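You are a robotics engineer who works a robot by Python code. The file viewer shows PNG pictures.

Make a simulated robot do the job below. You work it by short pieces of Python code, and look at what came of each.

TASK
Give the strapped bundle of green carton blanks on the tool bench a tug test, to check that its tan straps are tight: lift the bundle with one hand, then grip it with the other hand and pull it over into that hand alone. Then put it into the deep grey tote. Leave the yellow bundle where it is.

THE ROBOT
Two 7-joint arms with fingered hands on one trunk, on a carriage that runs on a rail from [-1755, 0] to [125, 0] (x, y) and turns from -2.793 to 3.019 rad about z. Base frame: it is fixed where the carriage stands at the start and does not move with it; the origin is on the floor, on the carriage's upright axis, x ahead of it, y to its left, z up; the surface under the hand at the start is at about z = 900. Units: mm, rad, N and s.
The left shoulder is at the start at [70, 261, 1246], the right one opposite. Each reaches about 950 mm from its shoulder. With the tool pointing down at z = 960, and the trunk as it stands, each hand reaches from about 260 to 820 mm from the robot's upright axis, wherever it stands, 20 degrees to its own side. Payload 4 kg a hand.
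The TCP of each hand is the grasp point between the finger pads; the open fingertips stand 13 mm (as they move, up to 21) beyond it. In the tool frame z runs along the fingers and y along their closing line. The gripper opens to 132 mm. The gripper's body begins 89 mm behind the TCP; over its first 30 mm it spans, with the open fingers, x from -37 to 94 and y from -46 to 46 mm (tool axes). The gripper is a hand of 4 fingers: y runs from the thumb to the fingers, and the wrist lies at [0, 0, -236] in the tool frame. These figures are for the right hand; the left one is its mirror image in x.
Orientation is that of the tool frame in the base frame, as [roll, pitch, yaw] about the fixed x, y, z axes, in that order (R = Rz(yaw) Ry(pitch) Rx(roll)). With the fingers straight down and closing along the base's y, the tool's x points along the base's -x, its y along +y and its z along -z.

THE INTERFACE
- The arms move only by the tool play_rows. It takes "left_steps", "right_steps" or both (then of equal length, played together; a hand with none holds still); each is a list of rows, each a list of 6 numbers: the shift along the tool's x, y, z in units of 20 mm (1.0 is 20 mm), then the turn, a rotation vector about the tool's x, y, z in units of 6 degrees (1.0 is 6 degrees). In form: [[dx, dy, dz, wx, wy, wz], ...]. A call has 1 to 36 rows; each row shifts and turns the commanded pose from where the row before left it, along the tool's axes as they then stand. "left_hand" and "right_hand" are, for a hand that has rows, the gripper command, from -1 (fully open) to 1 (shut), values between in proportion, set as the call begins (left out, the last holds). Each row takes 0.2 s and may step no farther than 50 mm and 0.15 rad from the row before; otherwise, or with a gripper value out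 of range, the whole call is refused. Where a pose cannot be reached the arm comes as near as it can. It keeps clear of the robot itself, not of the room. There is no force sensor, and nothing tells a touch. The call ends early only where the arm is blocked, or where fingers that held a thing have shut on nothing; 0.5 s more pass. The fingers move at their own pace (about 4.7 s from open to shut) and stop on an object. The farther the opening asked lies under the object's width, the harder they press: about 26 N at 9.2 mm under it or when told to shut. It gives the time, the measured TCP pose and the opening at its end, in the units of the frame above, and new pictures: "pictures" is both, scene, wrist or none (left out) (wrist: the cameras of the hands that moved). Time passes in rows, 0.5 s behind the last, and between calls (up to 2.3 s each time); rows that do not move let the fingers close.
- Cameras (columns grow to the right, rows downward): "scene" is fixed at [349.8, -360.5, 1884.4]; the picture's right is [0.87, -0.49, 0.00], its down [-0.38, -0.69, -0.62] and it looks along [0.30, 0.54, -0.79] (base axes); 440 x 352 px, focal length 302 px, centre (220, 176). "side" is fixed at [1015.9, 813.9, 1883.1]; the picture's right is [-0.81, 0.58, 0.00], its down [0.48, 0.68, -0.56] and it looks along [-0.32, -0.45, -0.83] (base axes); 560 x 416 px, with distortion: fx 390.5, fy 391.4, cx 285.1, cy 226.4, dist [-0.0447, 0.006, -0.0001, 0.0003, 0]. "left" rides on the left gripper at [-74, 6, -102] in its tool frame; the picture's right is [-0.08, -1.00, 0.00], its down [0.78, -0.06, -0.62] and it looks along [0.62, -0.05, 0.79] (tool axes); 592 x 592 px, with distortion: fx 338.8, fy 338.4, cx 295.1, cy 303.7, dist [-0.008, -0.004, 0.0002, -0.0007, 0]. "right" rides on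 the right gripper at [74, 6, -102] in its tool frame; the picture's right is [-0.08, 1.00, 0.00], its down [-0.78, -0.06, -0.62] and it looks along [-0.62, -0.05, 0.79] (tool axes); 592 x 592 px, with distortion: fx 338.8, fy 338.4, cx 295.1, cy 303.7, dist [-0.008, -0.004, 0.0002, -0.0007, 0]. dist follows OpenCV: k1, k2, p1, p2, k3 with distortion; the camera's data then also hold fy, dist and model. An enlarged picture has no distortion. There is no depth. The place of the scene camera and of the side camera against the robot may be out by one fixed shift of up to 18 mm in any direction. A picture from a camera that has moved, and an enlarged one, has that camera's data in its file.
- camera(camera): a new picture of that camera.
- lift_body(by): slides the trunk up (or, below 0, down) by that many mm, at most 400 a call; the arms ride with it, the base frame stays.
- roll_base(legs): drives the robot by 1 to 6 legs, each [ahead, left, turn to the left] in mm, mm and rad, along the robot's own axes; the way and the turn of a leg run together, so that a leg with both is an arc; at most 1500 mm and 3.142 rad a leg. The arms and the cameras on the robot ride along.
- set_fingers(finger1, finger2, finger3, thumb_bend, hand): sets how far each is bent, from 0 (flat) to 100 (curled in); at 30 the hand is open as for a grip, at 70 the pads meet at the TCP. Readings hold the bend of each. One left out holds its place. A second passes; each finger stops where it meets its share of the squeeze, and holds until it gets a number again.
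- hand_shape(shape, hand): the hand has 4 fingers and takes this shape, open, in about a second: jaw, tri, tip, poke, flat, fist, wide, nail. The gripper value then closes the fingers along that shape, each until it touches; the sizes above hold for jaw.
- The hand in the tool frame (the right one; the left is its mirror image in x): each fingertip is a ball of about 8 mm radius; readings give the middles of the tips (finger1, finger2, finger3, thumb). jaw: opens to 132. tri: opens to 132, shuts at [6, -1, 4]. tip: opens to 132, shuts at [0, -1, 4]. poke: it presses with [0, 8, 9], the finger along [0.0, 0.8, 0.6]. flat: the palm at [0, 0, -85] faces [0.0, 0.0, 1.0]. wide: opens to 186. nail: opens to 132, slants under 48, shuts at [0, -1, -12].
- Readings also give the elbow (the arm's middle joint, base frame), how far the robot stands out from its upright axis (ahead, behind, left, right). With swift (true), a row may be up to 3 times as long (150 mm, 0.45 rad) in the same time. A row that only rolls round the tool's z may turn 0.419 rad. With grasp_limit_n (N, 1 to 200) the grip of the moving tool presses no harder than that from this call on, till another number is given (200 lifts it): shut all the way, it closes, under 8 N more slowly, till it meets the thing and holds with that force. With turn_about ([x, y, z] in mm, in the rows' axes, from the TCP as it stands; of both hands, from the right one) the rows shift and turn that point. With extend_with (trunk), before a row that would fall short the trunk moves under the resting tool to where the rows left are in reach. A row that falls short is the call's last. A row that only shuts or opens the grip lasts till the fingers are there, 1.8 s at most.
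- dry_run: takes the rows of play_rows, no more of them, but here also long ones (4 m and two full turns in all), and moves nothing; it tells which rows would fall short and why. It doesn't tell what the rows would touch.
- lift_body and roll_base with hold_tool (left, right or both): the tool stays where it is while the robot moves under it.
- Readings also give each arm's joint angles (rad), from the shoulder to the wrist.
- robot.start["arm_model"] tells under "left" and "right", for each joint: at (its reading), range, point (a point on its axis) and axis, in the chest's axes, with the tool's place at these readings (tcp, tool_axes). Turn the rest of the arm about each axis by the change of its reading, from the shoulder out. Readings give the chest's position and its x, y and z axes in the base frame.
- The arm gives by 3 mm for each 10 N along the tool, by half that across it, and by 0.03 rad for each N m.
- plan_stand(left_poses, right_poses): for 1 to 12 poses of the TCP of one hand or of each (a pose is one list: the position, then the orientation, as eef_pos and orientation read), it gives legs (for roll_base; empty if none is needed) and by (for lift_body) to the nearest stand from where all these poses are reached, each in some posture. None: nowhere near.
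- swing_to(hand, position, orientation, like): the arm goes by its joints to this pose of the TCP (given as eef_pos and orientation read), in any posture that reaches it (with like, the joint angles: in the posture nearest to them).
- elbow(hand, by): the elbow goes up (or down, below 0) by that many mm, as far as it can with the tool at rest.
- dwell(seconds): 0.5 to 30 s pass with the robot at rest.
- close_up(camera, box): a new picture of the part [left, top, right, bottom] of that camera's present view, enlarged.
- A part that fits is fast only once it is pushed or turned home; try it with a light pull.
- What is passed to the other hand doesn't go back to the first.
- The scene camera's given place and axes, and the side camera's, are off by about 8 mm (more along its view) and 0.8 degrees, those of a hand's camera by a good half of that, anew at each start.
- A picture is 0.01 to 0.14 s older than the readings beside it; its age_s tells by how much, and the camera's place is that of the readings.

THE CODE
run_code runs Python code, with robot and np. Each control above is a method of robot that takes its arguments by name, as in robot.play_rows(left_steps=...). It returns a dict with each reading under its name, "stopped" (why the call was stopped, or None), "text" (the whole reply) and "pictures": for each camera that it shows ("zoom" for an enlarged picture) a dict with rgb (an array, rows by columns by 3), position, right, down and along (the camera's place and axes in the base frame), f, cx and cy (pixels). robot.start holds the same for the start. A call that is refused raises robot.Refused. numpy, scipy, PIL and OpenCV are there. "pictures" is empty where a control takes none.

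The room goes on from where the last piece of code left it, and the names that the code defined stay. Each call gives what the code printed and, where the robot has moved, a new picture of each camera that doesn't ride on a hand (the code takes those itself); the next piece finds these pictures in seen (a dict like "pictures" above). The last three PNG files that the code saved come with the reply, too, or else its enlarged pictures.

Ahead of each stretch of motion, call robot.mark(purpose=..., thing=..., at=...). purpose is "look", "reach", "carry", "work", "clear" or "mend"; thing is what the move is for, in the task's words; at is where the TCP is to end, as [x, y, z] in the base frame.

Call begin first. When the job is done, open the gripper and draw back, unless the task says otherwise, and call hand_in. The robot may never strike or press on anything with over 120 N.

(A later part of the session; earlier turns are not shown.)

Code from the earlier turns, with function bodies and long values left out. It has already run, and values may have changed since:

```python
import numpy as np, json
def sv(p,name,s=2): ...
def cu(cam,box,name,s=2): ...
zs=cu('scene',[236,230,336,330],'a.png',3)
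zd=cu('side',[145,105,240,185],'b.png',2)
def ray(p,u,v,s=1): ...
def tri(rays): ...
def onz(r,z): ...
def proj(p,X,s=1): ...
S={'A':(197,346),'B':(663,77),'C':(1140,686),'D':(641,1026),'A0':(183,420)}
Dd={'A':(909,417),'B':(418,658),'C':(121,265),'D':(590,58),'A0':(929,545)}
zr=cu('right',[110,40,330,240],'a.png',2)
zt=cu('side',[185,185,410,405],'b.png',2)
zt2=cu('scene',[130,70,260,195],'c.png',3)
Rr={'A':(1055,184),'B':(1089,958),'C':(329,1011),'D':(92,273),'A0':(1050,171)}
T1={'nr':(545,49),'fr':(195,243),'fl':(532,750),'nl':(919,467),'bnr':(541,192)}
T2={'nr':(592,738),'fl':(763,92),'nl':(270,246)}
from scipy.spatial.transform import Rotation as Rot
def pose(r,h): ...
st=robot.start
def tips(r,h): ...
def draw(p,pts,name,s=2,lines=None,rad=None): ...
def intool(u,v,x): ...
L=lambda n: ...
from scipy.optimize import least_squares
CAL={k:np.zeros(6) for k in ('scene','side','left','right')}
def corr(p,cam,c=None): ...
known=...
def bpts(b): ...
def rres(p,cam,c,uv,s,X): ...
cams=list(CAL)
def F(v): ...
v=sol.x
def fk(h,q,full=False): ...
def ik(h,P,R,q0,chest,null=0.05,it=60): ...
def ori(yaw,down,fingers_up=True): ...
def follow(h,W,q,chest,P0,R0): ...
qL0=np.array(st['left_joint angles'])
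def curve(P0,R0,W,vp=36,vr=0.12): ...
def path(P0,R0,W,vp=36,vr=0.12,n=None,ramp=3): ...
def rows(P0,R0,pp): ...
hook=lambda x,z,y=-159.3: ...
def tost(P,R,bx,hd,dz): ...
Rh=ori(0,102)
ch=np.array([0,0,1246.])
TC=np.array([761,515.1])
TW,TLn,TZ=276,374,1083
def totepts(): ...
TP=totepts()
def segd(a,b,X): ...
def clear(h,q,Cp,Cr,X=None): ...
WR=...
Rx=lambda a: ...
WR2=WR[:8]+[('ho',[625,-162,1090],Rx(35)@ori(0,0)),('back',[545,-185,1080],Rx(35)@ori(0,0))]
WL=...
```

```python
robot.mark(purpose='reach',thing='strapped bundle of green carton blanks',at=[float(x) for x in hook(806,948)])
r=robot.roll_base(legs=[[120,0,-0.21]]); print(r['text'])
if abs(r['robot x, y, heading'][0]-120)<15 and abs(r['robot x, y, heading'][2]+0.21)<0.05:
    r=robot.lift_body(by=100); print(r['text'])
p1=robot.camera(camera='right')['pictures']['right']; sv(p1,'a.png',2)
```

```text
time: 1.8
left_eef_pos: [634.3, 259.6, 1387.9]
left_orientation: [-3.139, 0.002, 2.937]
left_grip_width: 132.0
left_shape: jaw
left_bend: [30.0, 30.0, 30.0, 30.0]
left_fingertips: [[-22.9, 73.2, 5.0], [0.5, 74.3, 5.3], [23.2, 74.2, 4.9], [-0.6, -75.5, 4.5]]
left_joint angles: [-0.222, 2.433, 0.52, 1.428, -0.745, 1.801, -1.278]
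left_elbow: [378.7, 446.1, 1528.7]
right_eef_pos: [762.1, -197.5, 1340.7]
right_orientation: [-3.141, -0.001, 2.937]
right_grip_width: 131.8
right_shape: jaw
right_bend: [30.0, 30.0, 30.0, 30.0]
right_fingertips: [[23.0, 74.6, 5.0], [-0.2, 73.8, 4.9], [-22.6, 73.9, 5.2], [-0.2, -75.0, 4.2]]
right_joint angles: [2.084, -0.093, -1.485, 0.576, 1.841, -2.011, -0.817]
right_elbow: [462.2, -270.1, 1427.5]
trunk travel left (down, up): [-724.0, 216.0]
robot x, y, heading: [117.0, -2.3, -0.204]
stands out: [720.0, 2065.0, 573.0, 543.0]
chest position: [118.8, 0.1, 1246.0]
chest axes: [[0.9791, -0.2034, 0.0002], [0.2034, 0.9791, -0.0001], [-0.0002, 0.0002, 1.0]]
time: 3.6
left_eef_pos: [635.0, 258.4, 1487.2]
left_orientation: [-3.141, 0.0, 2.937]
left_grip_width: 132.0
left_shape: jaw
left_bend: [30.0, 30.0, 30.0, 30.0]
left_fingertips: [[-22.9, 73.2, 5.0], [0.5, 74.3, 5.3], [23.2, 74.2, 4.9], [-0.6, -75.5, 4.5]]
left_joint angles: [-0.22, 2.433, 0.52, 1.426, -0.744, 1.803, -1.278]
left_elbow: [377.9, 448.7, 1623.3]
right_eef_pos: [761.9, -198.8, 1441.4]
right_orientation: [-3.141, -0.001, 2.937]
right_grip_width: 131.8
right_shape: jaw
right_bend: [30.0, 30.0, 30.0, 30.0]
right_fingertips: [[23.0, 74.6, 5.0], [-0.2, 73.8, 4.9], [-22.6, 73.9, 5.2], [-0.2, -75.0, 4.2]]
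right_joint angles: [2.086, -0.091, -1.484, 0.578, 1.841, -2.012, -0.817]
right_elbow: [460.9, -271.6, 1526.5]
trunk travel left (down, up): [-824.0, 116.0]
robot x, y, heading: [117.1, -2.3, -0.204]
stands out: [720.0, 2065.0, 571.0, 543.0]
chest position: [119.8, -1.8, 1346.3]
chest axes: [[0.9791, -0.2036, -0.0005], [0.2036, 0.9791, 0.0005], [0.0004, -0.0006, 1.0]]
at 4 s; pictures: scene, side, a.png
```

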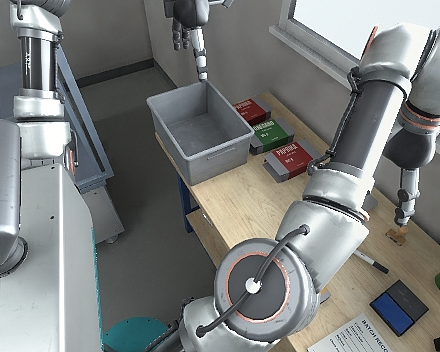

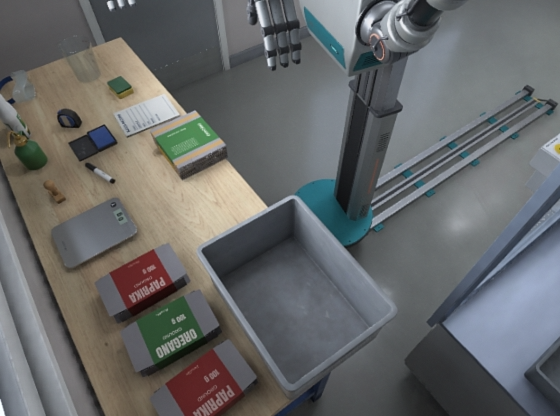

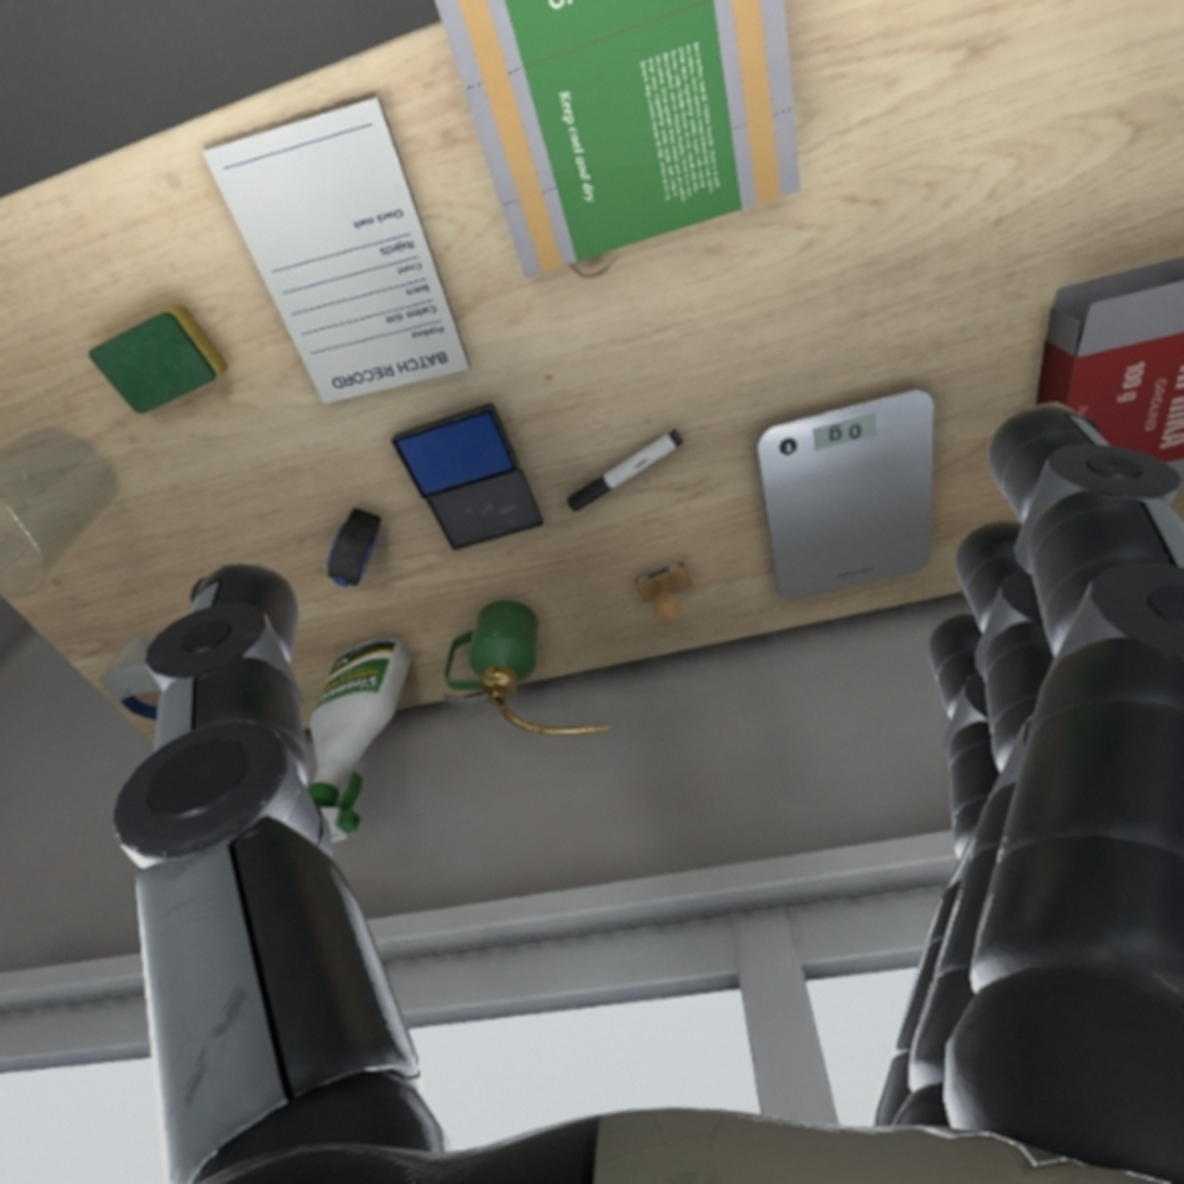

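```python
zt3=cu('scene',[135,72,265,192],'tote_scene.png',3)
print([onz(ray(corr(p1,'right'),u,w,2),961.4) for u,w in ((800,190),(525,276))])
CMD={h:pose(r,h) for h in ('left','right')}
def brief(r,hs=('left','right')):
    print('t',r['time'],'stopped',r['stopped'],'chest',r['chest position'])
    for h in hs:
        p,R=pose(r,h)
        print(h,p,'err',p-CMD[h][0],'rot err',np.degrees(Rot.from_matrix(R@CMD[h][1].T).as_rotvec()),'w',r[h+'_grip_width'],'bend',r[h+'_bend'],'\n   q',r[h+'_joint angles'],'elbow',r[h+'_elbow'],'\n   tips tool',r[h+'_fingertips'],'\n   tips',[t.round(1).tolist() for t in tips(r,h)])
def play(PP,check=True,**kw):
    global r
    a={h+'_steps':rows(*CMD[h],pp) for h,pp in PP.items()}
    if check:
        t=robot.dry_run(**a)['text']
        if 'short' in t: print(t); raise RuntimeError('dry run')
    r=robot.play_rows(**a,**kw)
    for h,pp in PP.items(): CMD[h]=pp[-1]
    if r['stopped']: print(r['text'])
    brief(r,list(PP)); return r
Rh=ori(0,102)
pp=path(*CMD['right'],[([750,-178,1235],ori(-50,94)),(hook(806,1015),Rh)])
print(len(pp))
play({'right':pp},pictures='wrist')
p2=r['pictures']['right']; B=bpts(v[24:31])
EDG=[('A','B'),('B','C'),('C','D'),('D','A'),('A','A0'),('B','B0')]
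draw(corr(p2,'right'),tips(r,'right'),'a.png',2,lines=[(B[a],B[b]) for a,b in EDG],rad=8)
```

```text
[array([787.9, -50.3, 961.4]), array([ 787. , -265. ,  961.4])]
32
t 10.3 stopped None chest [119.6, -0.4, 1346.8]
right [ 733.3 -157.  1035.2] err [-1.4  2.3 -0.1] rot err [ 0.1 -0.1 -0.2] w 131.8 bend [30.0, 30.0, 30.0, 30.0] 
   q [1.6, 0.058, -1.847, 1.141, 1.873, -1.471, 0.834] elbow [505.8, -340.0, 1348.7] 
   tips tool [[23.0, 74.6, 5.0], [-0.2, 73.8, 4.9], [-22.6, 73.9, 5.2], [-0.2, -75.0, 4.2]] 
   tips [[805.4, -134.3, 1015.0], [804.5, -157.5, 1015.2], [804.5, -179.8, 1014.9], [659.0, -156.9, 1046.5]]
at 10 s; pictures: scene, side, tote_scene.png, a.png
```

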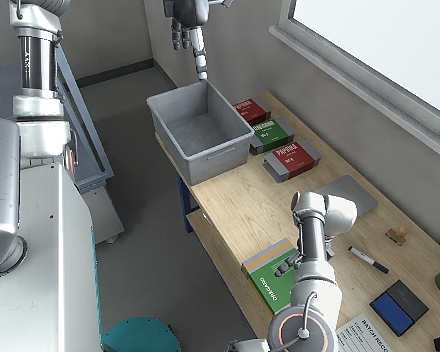

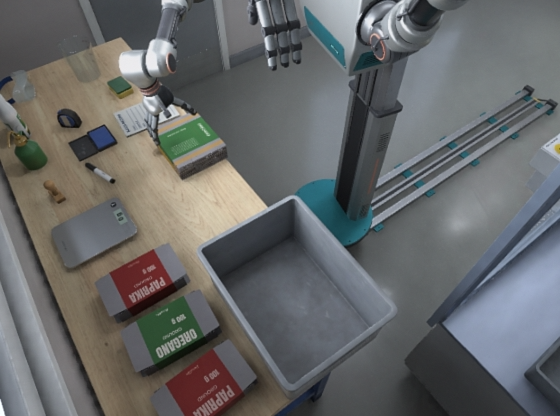

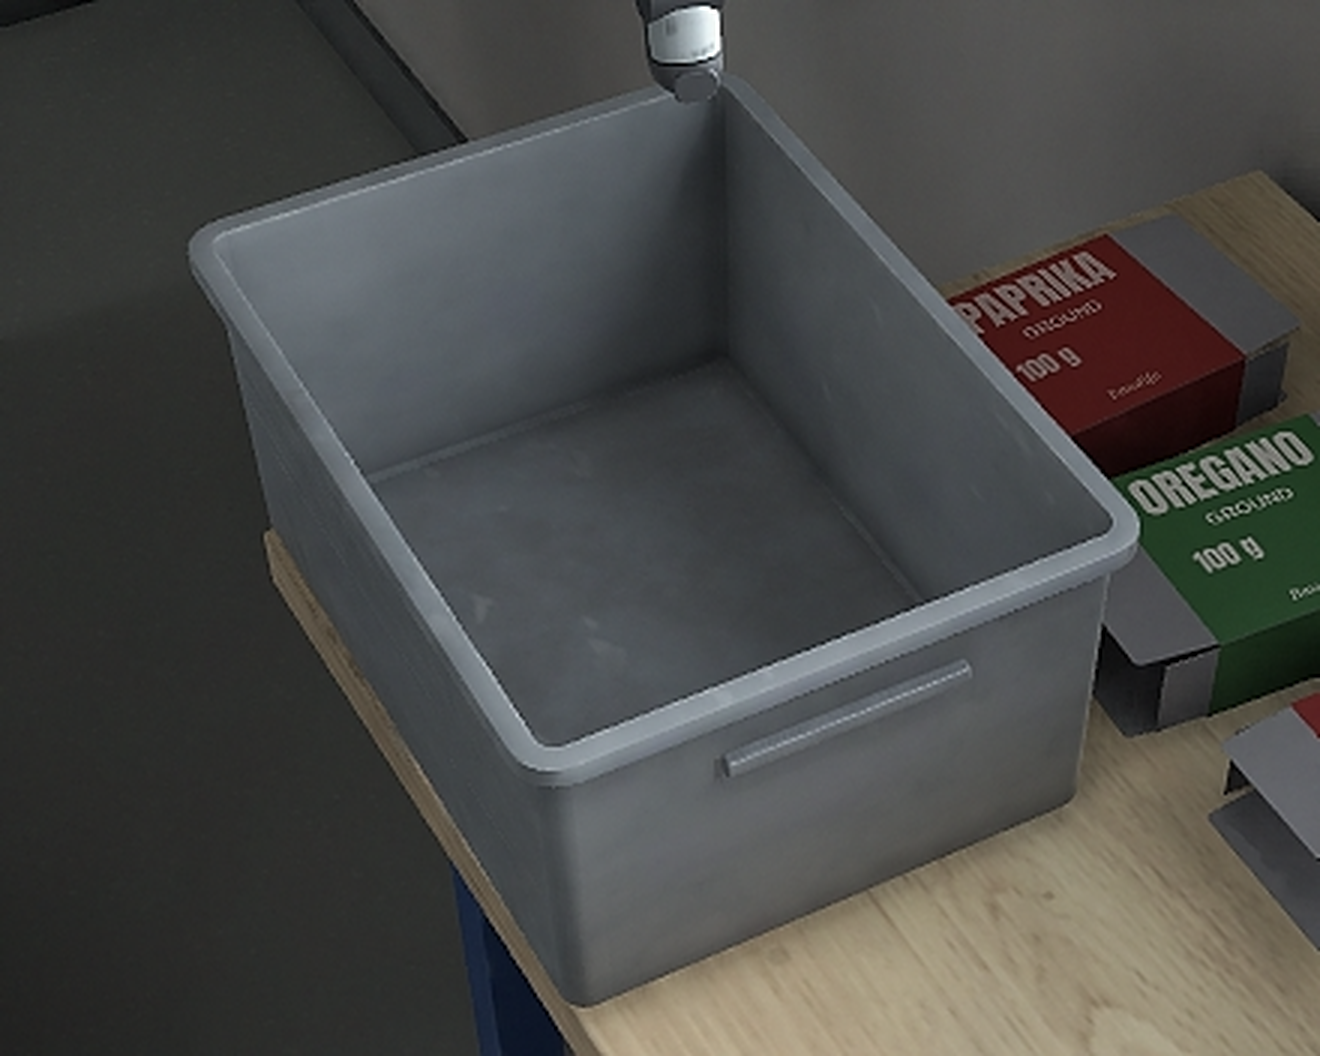

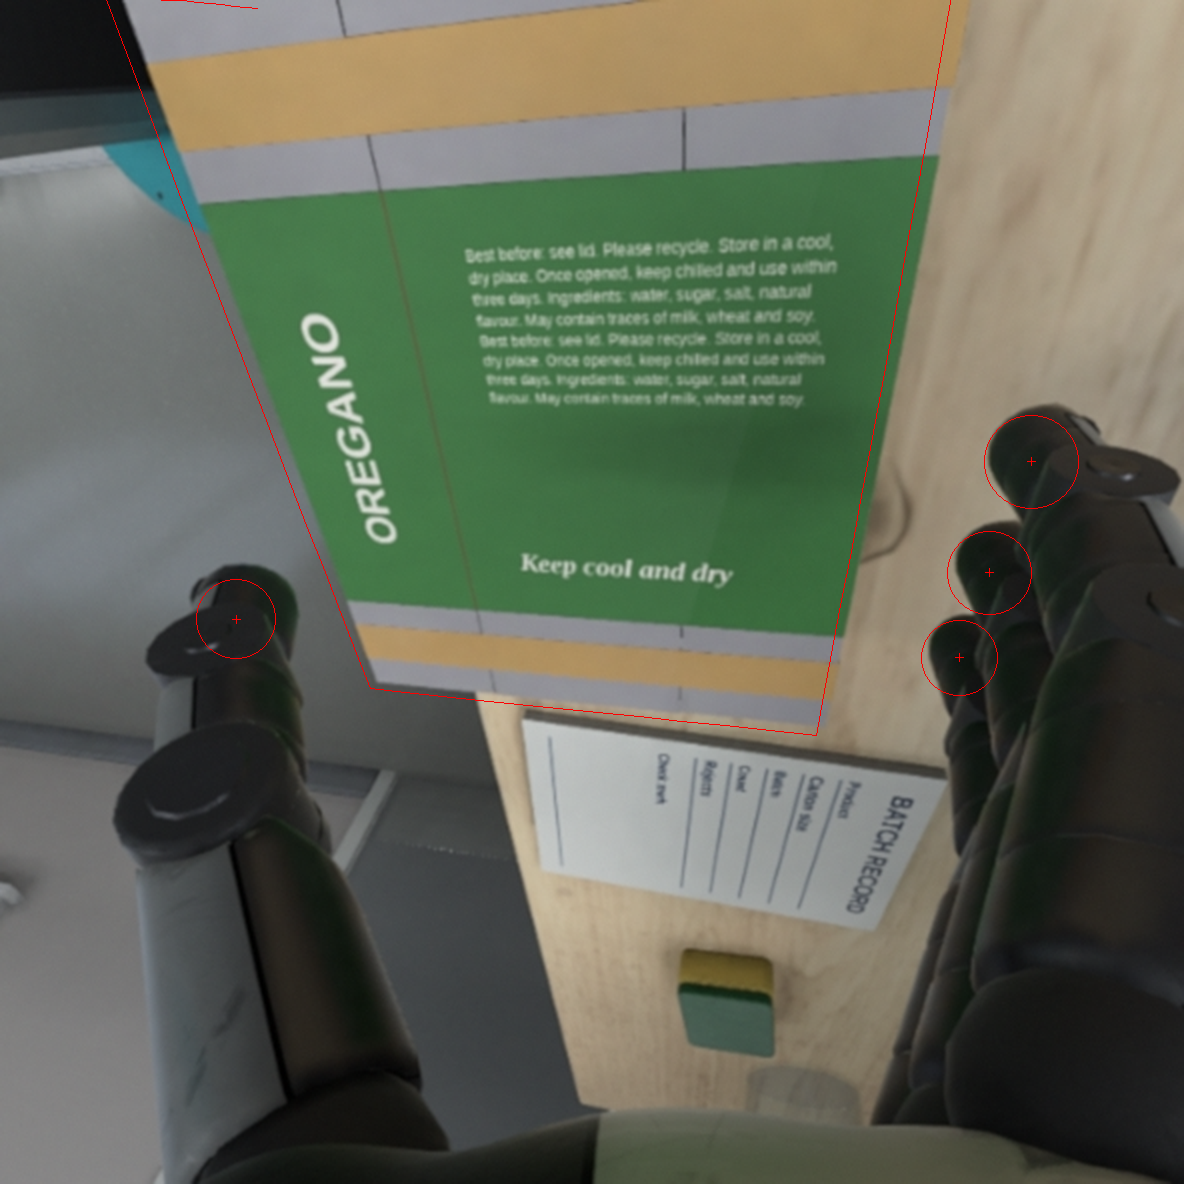

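```python
S.update(Ag=(280,465),Bg=(750,186),Cg=(1036,550),Dg=(545,877))
Dd.update(Ag=(838,342),Bg=(357,572),Cg=(173,336),Dg=(649,125))
Rr.update(Ag=(858,202),Bg=(935,969),Cg=(478,1001),Dg=(279,255))
BO=[('scene',zs,3,S),('side',zd,2,Dd),('right',zr,2,Rr),
    ('right',p1,2,dict(B=(800,190),C=(525,276),Bg=(742,208),Cg=(577,261))),
    ('right',p2,2,dict(Ag=(204,204),Bg=(938,155),Cg=(843,637),Dg=(348,600),C=(826,726),D=(376,681)))]
T3={'nr':(549,752),'fr':(1120,528),'nl':(210,238)}
TO=[('scene',zt2,3,T2),('side',zt,2,T1),('scene',zt3,3,T3)]
def bp(b):
    P=bpts(b)
    for a,c in ('AD','DA','BC','CB'): P[a+'g']=P[a]*0.8+P[c]*0.2
    return P
def F(v):
    C={k:v[6*i:6*i+6] for i,k in enumerate(cams)}; B=bp(v[24:31]); T=bpts(list(v[31:36])+[0,v[36]]); out=[]
    for k in cams:
        sp,sr=((12,12,15),0.8) if k in('scene','side') else ((4,4,5),0.45)
        out+=list(C[k][:3]/sp)+list(C[k][3:]/sr)
    for cam,p,s,uv,X in known: out+=list(rres(p,cam,C[cam],uv,s,X)/2.0)
    for cam,p,s,O in BO:
        for k in O: out+=list(rres(p,cam,C[cam],O[k],s,B[k])/1.0)
    m=dict(nl='A',fl='B',fr='C',nr='D')
    for cam,p,s,O in TO:
        for k in O:
            if k in m: out+=list(rres(p,cam,C[cam],O[k],s,T[m[k]])/2.0)
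    out.append((v[26]-v[29]-900)/5)
    return np.array(out)
def fit():
    global v
    sol=least_squares(F,v); v=sol.x
    sd=np.sqrt(np.diag(np.linalg.inv(sol.jac.T@sol.jac)))
    for i,k in enumerate(cams): CAL[k]=v[6*i:6*i+6].copy(); print(k,np.round(CAL[k],2).tolist())
    print('bundle',v[24:31],sd[24:31]); print('tote',v[31:],sd[31:],sol.cost)
fit(); B=bp(v[24:31])
h5=robot.close_up(camera='side',box=[125,85,235,185])['pictures']['zoom']
draw(corr(h5,'side'),tips(r,'right'),'b.png',2,lines=[(B[a],B[b]) for a,b in EDG],rad=8)
h6=robot.close_up(camera='scene',box=[236,210,346,320])['pictures']['zoom']
draw(corr(h6,'scene'),tips(r,'right'),'c.png',3,lines=[(B[a],B[b]) for a,b in EDG],rad=8)
draw(corr(p2,'right'),tips(r,'right'),'a.png',2,lines=[(B[a],B[b]) for a,b in EDG],rad=8)
```

```text
scene [-8.28, -11.03, 20.31, 0.23, 1.23, 0.27]
side [18.45, -2.71, -4.25, -0.35, -0.05, 0.15]
left [1.86, -6.07, -1.21, 0.16, 0.06, -0.01]
right [-5.59, -2.82, -3.82, -0.29, 0.02, -0.22]
bundle [ 703.6 -158.6  960.2  175.8  215.5   58.4    0. ] [0.7 0.7 1.4 0.5 0.6 1.1 0.2]
tote [ 761.6  516.3 1082.4  274.3  373.3   -1. ] [1.8 1.4 1.9 1.5 1.8 0.2] 22.40801445205755
at 10 s; pictures: b.png, c.png, a.png
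```

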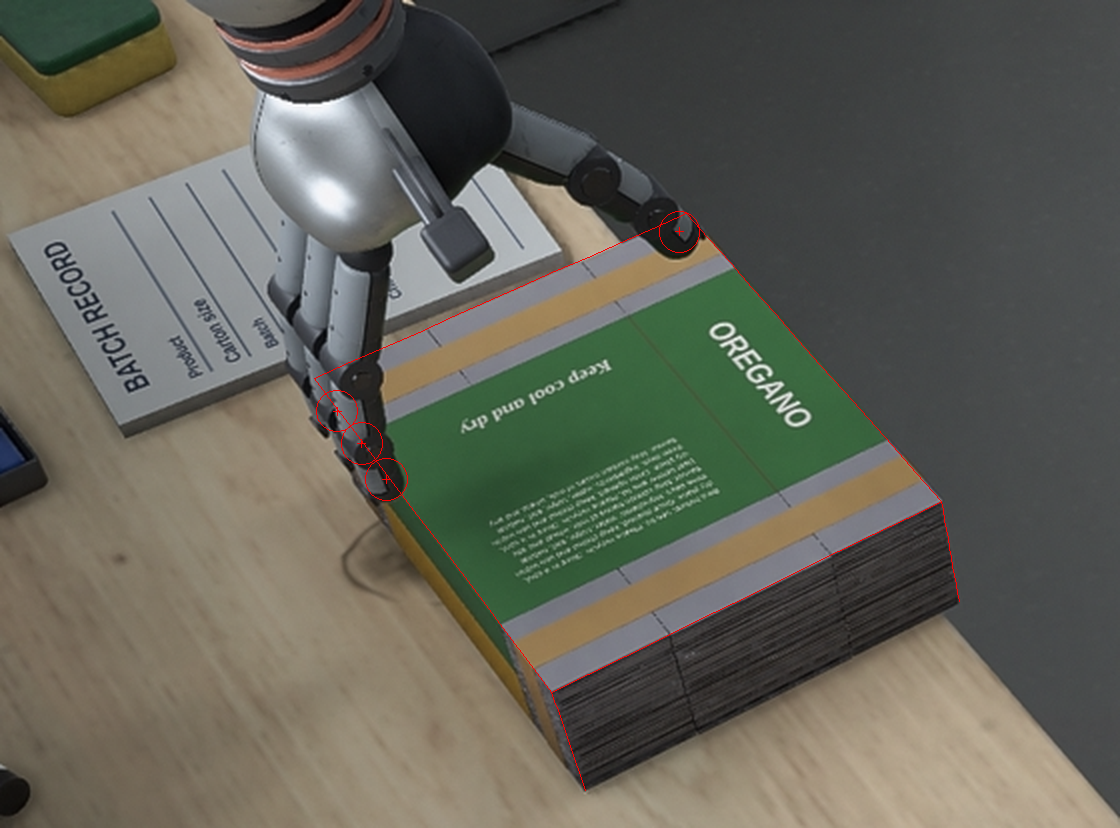

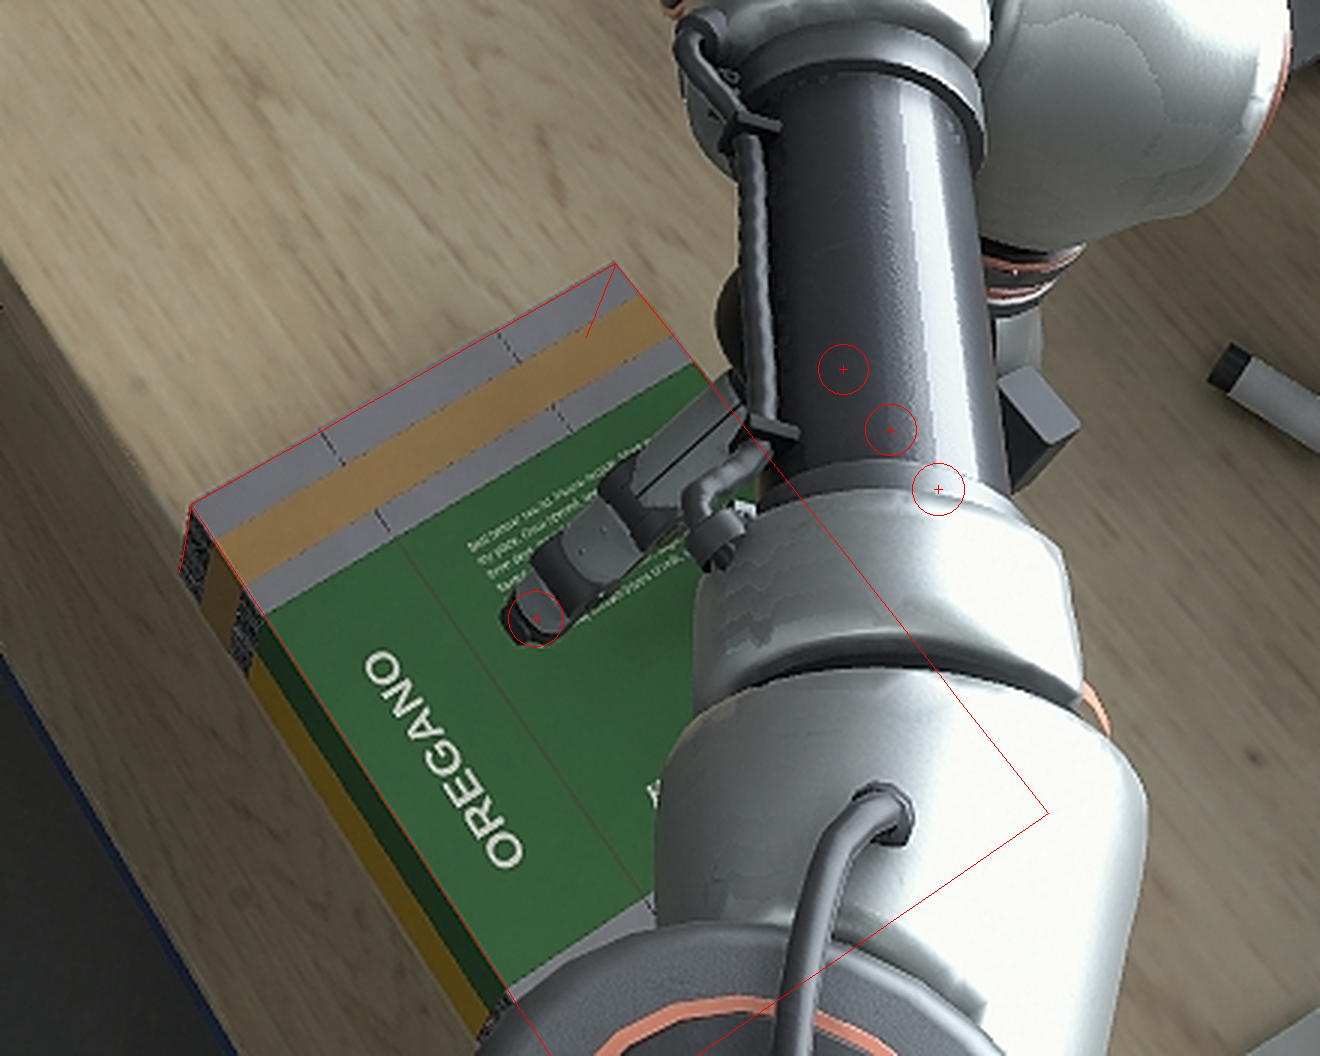

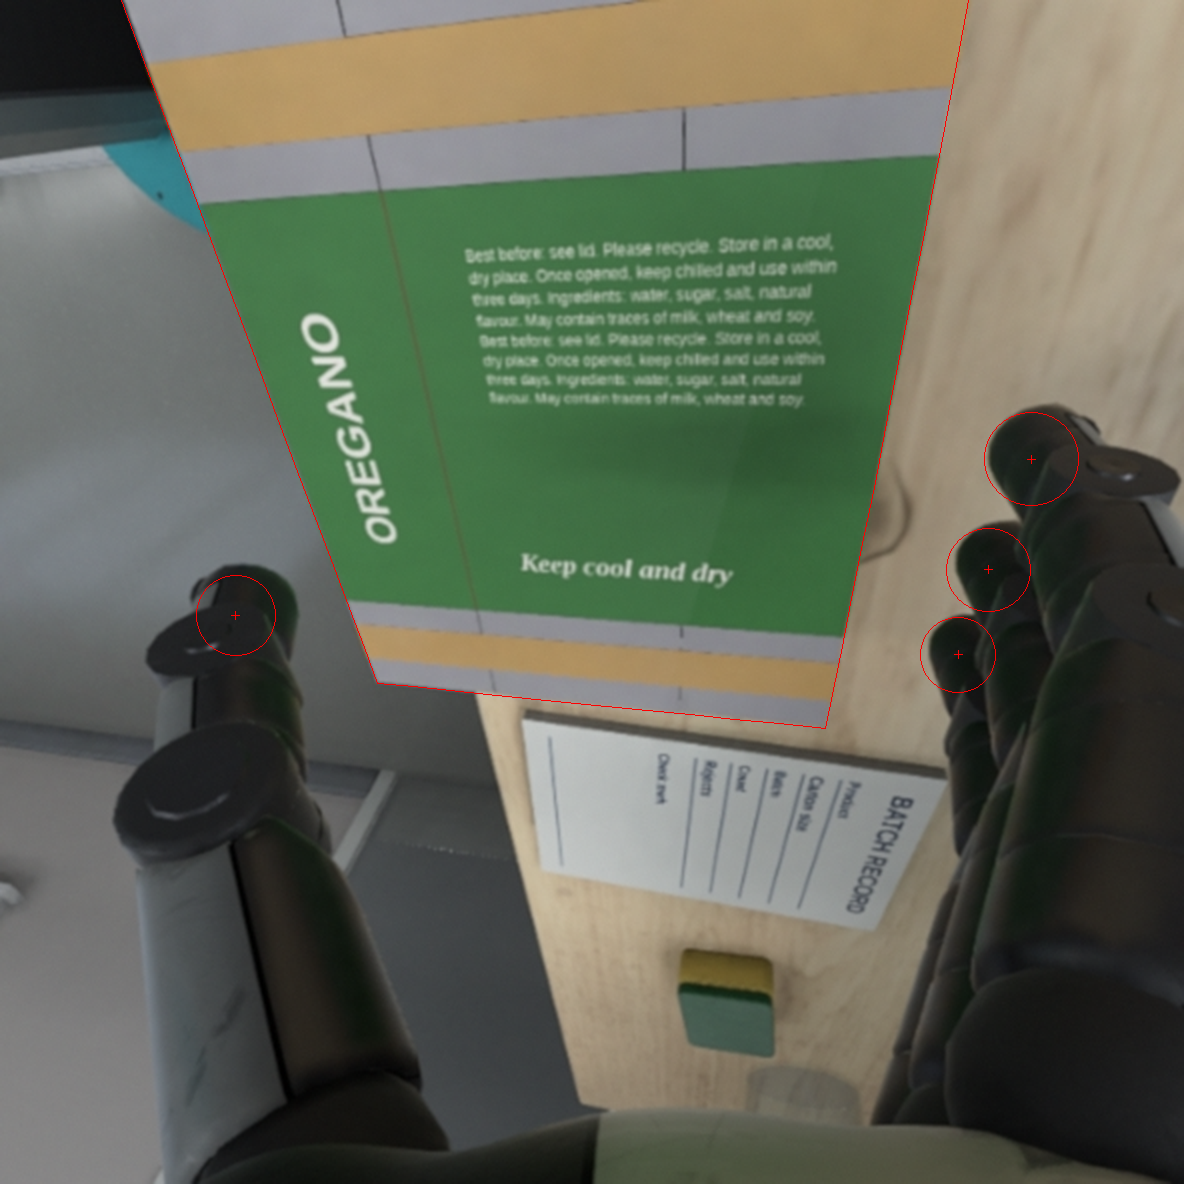

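```python
CMD['right']=(CMD['right'][0]+[-1,1.5,0],CMD['right'][1])
yb=-158.6
a=path(*CMD['right'],[(hook(810,980,yb),Rh),(hook(810,951,yb),Rh)],vp=18,ramp=2)
play({'right':a})
robot.mark(purpose='work',thing='strapped bundle of green carton blanks',at=[float(x) for x in hook(732.5,950,yb)])
b=path(*CMD['right'],[(hook(732.5,950,yb),Rh)],vp=9,ramp=3)
play({'right':b},pictures='wrist')
p3=r['pictures']['right']
def gb(dx,dy=0,a=0): return bp([v[24]+dx,v[25]+dy,v[26],v[27],v[28],29.2,a])
G=gb(-68)
draw(corr(p3,'right'),tips(r,'right'),'a.png',2,lines=[(G[a],G[b]) for a,b in EDG],rad=8)
h5=robot.close_up(camera='side',box=[140,85,250,185])['pictures']['zoom']
draw(corr(h5,'side'),[B['A0'],B['B0']],'b.png',2,lines=[(G[a],G[b]) for a,b in EDG])
```

```text
t 11.8 stopped None chest [119.6, -0.2, 1346.9]
right [ 740.1 -158.1  970.8] err [ 1.4  0.5 -0.5] rot err [ 0.1 -0.1 -0.3] w 131.8 bend [30.0, 30.0, 30.0, 30.0] 
   q [1.503, 0.002, -1.901, 1.018, 1.843, -1.4, 0.77] elbow [505.0, -320.3, 1311.7] 
   tips tool [[23.0, 74.6, 5.0], [-0.2, 73.8, 4.9], [-22.6, 73.9, 5.2], [-0.2, -75.0, 4.2]] 
   tips [[812.2, -135.5, 950.6], [811.3, -158.7, 950.8], [811.2, -181.1, 950.5], [665.8, -157.9, 982.1]]
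t 14.6 stopped None chest [120.9, 0.3, 1346.9]
right [ 665.4 -158.7  970.7] err [ 4.2 -0.1  0.4] rot err [ 0.1 -0.4 -0.4] w 131.9 bend [30.0, 30.0, 30.0, 30.0] 
   q [1.571, 0.19, -1.951, 1.499, 1.787, -1.286, 1.044] elbow [490.3, -385.8, 1333.3] 
   tips tool [[23.0, 74.6, 5.0], [-0.2, 73.8, 4.9], [-22.6, 73.9, 5.2], [1.3, -75.0, 3.6]] 
   tips [[737.6, -136.2, 950.8], [736.7, -159.4, 951.1], [736.6, -181.8, 950.7], [591.2, -156.9, 982.3]]
at 15 s; pictures: scene, side, a.png, b.png
```

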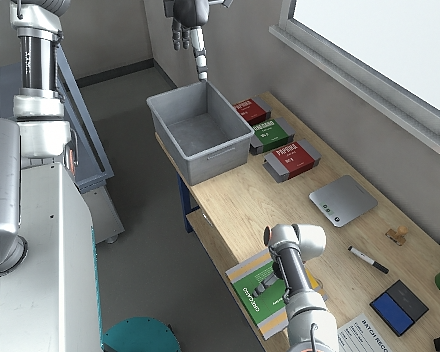

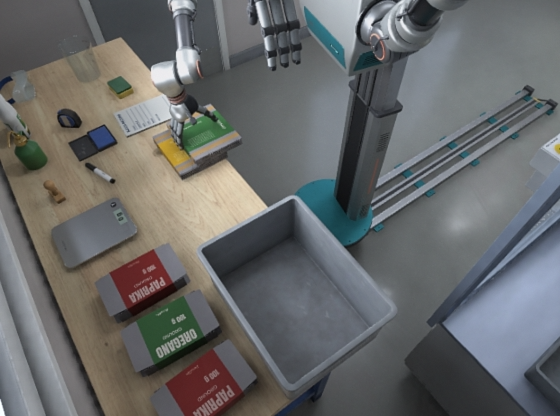

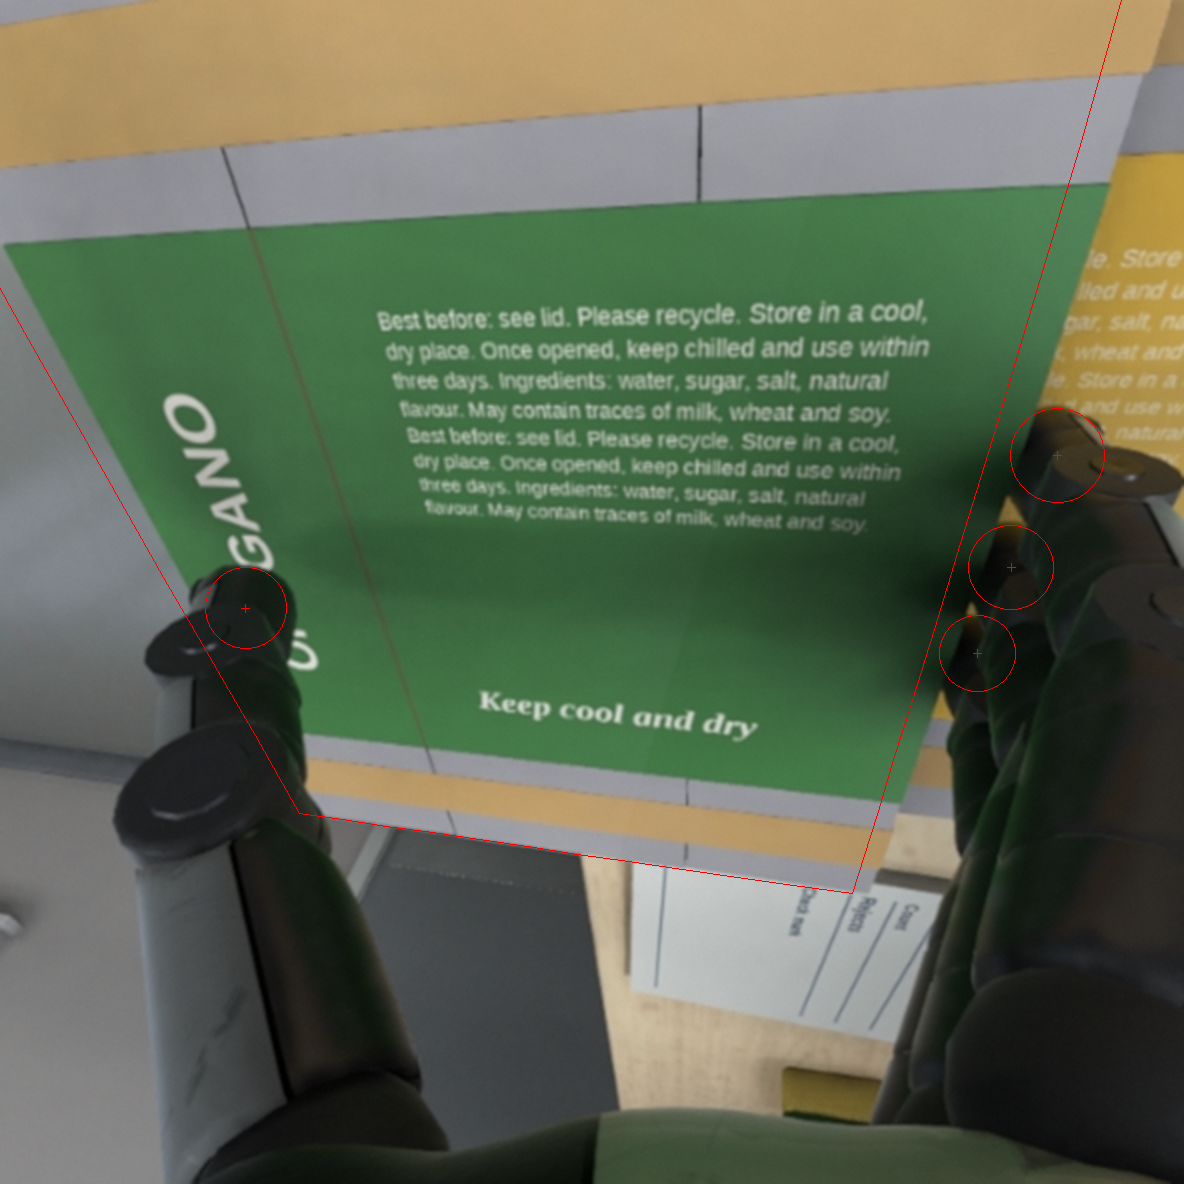

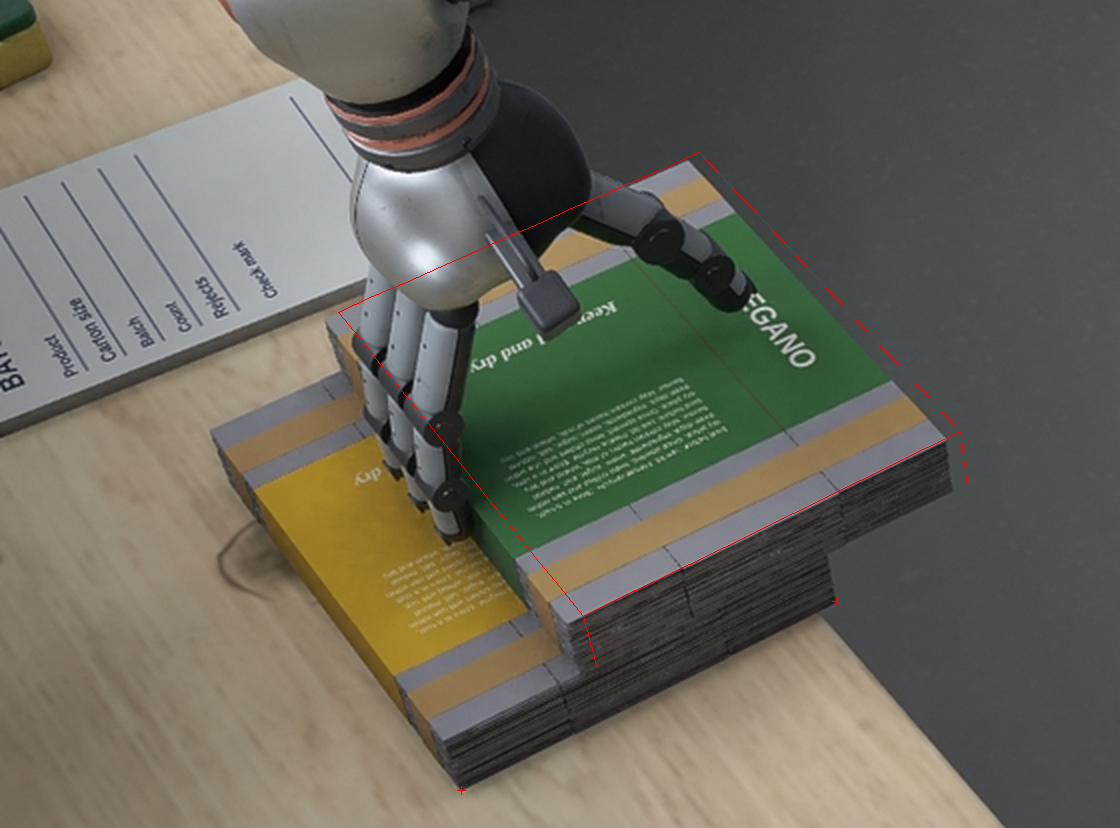

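```python
c5=corr(h5,'side')
for k,uv in dict(A=(946,439),B=(568,619),C=(326,319),D=(687,160)).items(): print(k,onz(ray(c5,*uv,2),v[26]),B[k])
def ony(rr,y): o,d=rr; return o+d*(y-o[1])/d[1]
for n,uv in dict(gA=(946,439),gA0=(952,491),yA=(829,551),yA0=(836,601),yB=(444,741),yB0=(461,789)).items(): print(n,ony(ray(c5,*uv,2),B['A'][1]))
print([onz(ray(corr(p3,'right'),*uv,2),v[26]) for uv in ((3,245),(1110,183),(899,803))])
# finger model (y,z) chains by tip y
def chain(ty,sgn):
    b=np.array([33.,-95]); t=np.array([ty,np.interp(ty,[8,22,40,58,74],[5,10,13,11,5])])
    d=t-b; n=np.array([d[1],-d[0]])/np.linalg.norm(d); bow=np.interp(ty,[8,74],[12,3])
    return [np.array([0,sgn*c[0],c[1]]) for c in (b,b+d*.44+n*bow,b+d*.74+n*bow*.8,t)]
def boxd(X,lo,hi): return np.linalg.norm(np.maximum(0,np.maximum(np.array(lo)-X,X-np.array(hi))))
ov=72
Wt=[(hook(733,972,yb),Rh),([622,-159,1005],ori(0,82)),([548,-160,990],ori(0,47)),([514,-161,962],ori(0,17)),([535,-162,946],ori(0,3))]
pp=path(hook(721.5,950,yb),Rh,Wt,vp=25,vr=0.1)
for i,(P,R) in enumerate(pp):
    ty=max(48,74-i*0.2*14)
    f=lambda sg:min(min(boxd(P+R@c,[615.7-ov,-266,931],[791.5-ov,-51,960]),boxd(P+R@c,[615.7,-900,800],[791.5,700,931])) for c in chain(ty,sg))-10
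    print(i,P,'fing %.0f thumb %.0f'%(f(1),f(-1)),P+R@chain(ty,-1)[-1])
print(robot.dry_run(right_steps=rows(*CMD['right'],[(hook(721.5,950,yb),Rh)]+pp+[(np.array([589,-162,946.]),ori(0,0)),(np.array([625,-162,1090.]),Rx(35)@ori(0,0))]))['text'])
```

```text
A [554.8 -50.7 960.2] [615.6 -50.9 960.2]
B [729.1 -53.  960.2] [791.4 -50.8 960.2]
C [ 729.7 -265.6  960.2] [ 791.6 -266.3  960.2]
D [ 554.7 -265.2  960.2] [ 615.7 -266.4  960.2]
gA [554.7 -50.9 959.9]
gA0 [555.  -50.9 930.7]
yA [614.9 -50.9 931.2]
yA0 [615.7 -50.9 902.2]
yB [791.8 -50.9 931.7]
yB0 [791.5 -50.9 902.3]
[array([553.9, -94.4, 960.2]), array([728.2, -94.7, 960.2]), array([ 727.5, -223.1,  960.2])]
0 [ 652.3 -158.6  973.7] fing -6 thumb 14 [ 578.9 -158.6  984.2]
1 [ 658.2 -158.6  984.2] fing -2 thumb 23 [ 587.3 -158.6  993. ]
2 [ 657.1 -158.6  998. ] fing 10 thumb 32 [ 588.4 -158.6 1002.5]
3 [ 646.2 -158.7 1002. ] fing 19 thumb 29 [ 580.2 -158.7  998.5]
4 [ 635.3 -158.9 1004. ] fing 26 thumb 23 [ 572.8 -158.9  993.3]
5 [ 624.2 -159.  1005. ] fing 32 thumb 18 [ 565.9 -159.   987.6]
6 [ 612.4 -159.1 1004.6] fing 36 thumb 11 [ 558.9 -159.1  981.5]
7 [ 599.8 -159.3 1003.2] fing 39 thumb 6 [ 551.6 -159.3  975.6]
8 [ 587.1 -159.4 1001. ] fing 41 thumb -0 [ 544.4 -159.4  969.7]
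9 [ 574.6 -159.6  998.3] fing 41 thumb -3 [ 537.8 -159.6  964.1]
10 [ 563.  -159.7  995.1] fing 42 thumb 3 [ 530.4 -159.7  958. ]
11 [ 552.8 -159.9  991.8] fing 43 thumb 10 [ 523.8 -159.9  951.6]
12 [ 544.  -160.1  988.3] fing 44 thumb 15 [ 519.1 -160.1  945.5]
13 [ 535.3 -160.2  983.9] fing 44 thumb 19 [ 514.6 -160.2  939. ]
14 [ 527.2 -160.4  978.9] fing 42 thumb 23 [ 510.9 -160.4  932.2]
15 [ 520.4 -160.6  973.4] fing 40 thumb 25 [ 508.7 -160.6  925.3]
16 [ 515.7 -160.8  967.6] fing 37 thumb 27 [ 508.7 -160.8  918.6]
17 [ 514.  -161.   961.8] fing 34 thumb 27 [ 511.7 -161.   912.3]
18 [ 518.5 -161.3  955.7] fing 31 thumb 24 [ 521.  -161.3  906.3]
19 [ 526.8 -161.7  950.4] fing 27 thumb 21 [ 533.2 -161.7  901.3]
20 [ 532.9 -161.9  947.1] fing 24 thumb 23 [ 541.7 -161.9  898.4]
21 [ 535. -162.  946.] fing 23 thumb 24 [ 544.6 -162.   897.4]
every row is in reach
right fingertips at the last pose, as now bent (base frame): [[632.0, -186.0, 1164.0], [632.0, -205.0, 1151.0], [632.0, -224.0, 1138.0], [631.0, -119.0, 1028.0]]
at 15 s; pictures: scene, side
```

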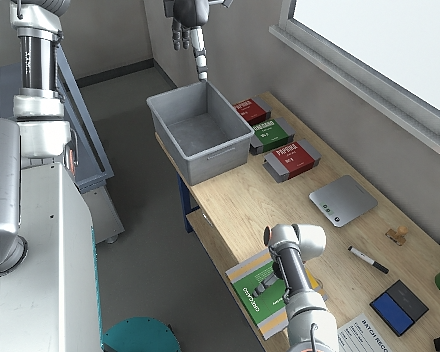

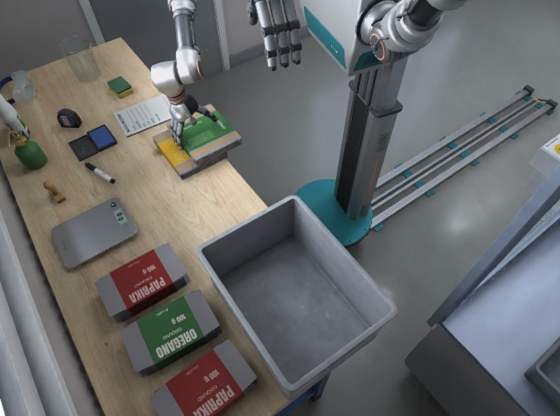

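```python
Pl=hook(731,978,yb)
Wt=[([615,-159,1018],ori(0,82)),([533,-160,1003],ori(0,52)),([505,-161,966],ori(0,22)),([528,-162,947],ori(0,4)),([566,-162,945.5],ori(0,0))]
pp=path(Pl,Rh,Wt,vp=25,vr=0.1,ramp=2)
ms=[]
for i,(P,R) in enumerate(pp):
    ty=max(46,74-i*0.2*14)
    f=lambda sg:min(min(boxd(P+R@c,[615.7-ov,-266,931],[791.5-ov,-51,960]),boxd(P+R@c,[615.7,-900,800],[791.5,700,931])) for c in chain(ty,sg))-10
    ms.append((int(f(1)),int(f(-1))))
print(ms)
a=path(*CMD['right'],[(hook(721.5,950,yb),Rh)],n=3,ramp=1.5)
a+=[a[-1]]+path(*a[-1],[(hook(729,957,yb),Rh),(Pl,Rh)],n=4,ramp=2)
t=robot.dry_run(right_steps=rows(*CMD['right'],a[-1:]+pp))['text'];print(t)
if 'short' not in t and min(m[1] for m in ms)>=15 and min(m[0] for m in ms)>=8:
    play({'right':a})
    robot.mark(purpose='reach',thing='strapped bundle of green carton blanks',at=[588,-162,945.5])
    play({'right':pp},right_hand=-0.15,pictures='wrist')
    p4=r['pictures']['right'];G=gb(-72)
    EDG2=EDG+[('D','D0'),('A0','D0')]
    draw(corr(p4,'right'),tips(r,'right'),'a.png',2,lines=[(G[a],G[b]) for a,b in EDG2],rad=8)
    h5=robot.close_up(camera='side',box=[160,75,290,185])['pictures']['zoom']
    draw(corr(h5,'side'),tips(r,'right'),'b.png',2,lines=[(G[a],G[b]) for a,b in EDG],rad=8)
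```

```text
[(13, 39), (22, 38), (35, 37), (44, 33), (50, 27), (53, 20), (54, 19), (55, 23), (54, 29), (53, 32), (50, 33), (47, 36), (43, 38), (39, 38), (35, 36), (32, 33), (28, 28), (23, 23), (21, 21), (21, 21), (21, 21)]
every row is in reach
right fingertips at the last pose, as now bent (base frame): [[573.0, -139.0, 1020.0], [573.0, -162.0, 1020.0], [573.0, -185.0, 1020.0], [572.0, -162.0, 870.0]]
t 16.4 stopped None chest [119.4, -0.5, 1347.2]
right [ 660.3 -158.8  996.7] err [ 0.6 -0.2 -1.6] rot err [ 0.1 -0.3 -0.3] w 131.7 bend [30.0, 30.0, 30.0, 30.0] 
   q [1.607, 0.211, -1.922, 1.541, 1.812, -1.325, 1.061] elbow [488.3, -393.0, 1348.4] 
   tips tool [[23.1, 73.6, 5.4], [-0.2, 73.8, 4.9], [-23.1, 75.0, 5.7], [-0.3, -75.4, 3.6]] 
   tips [[731.4, -136.0, 976.5], [731.6, -159.3, 976.9], [732.5, -182.2, 975.9], [585.7, -158.8, 1008.5]]
t 20.9 stopped None chest [119.7, -0.3, 1347.0]
right [ 567.8 -163.1  946.6] err [ 1.8 -1.1  1.1] rot err [ 0.  -0.1  0.1] w 76.2 bend [47.0, 47.0, 47.0, 48.0] 
   q [0.733, 0.499, -2.07, 1.737, -1.066, -1.567, 2.114] elbow [314.3, -463.6, 1084.0] 
   tips tool [[22.8, 46.3, 5.7], [0.0, 44.8, 4.9], [-22.9, 46.2, 4.6], [0.2, -48.3, 4.3]] 
   tips [[573.4, -140.3, 992.9], [572.6, -163.1, 991.4], [572.3, -186.0, 992.8], [572.2, -162.9, 898.3]]
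at 21 s; pictures: scene, side, a.png, b.png
```

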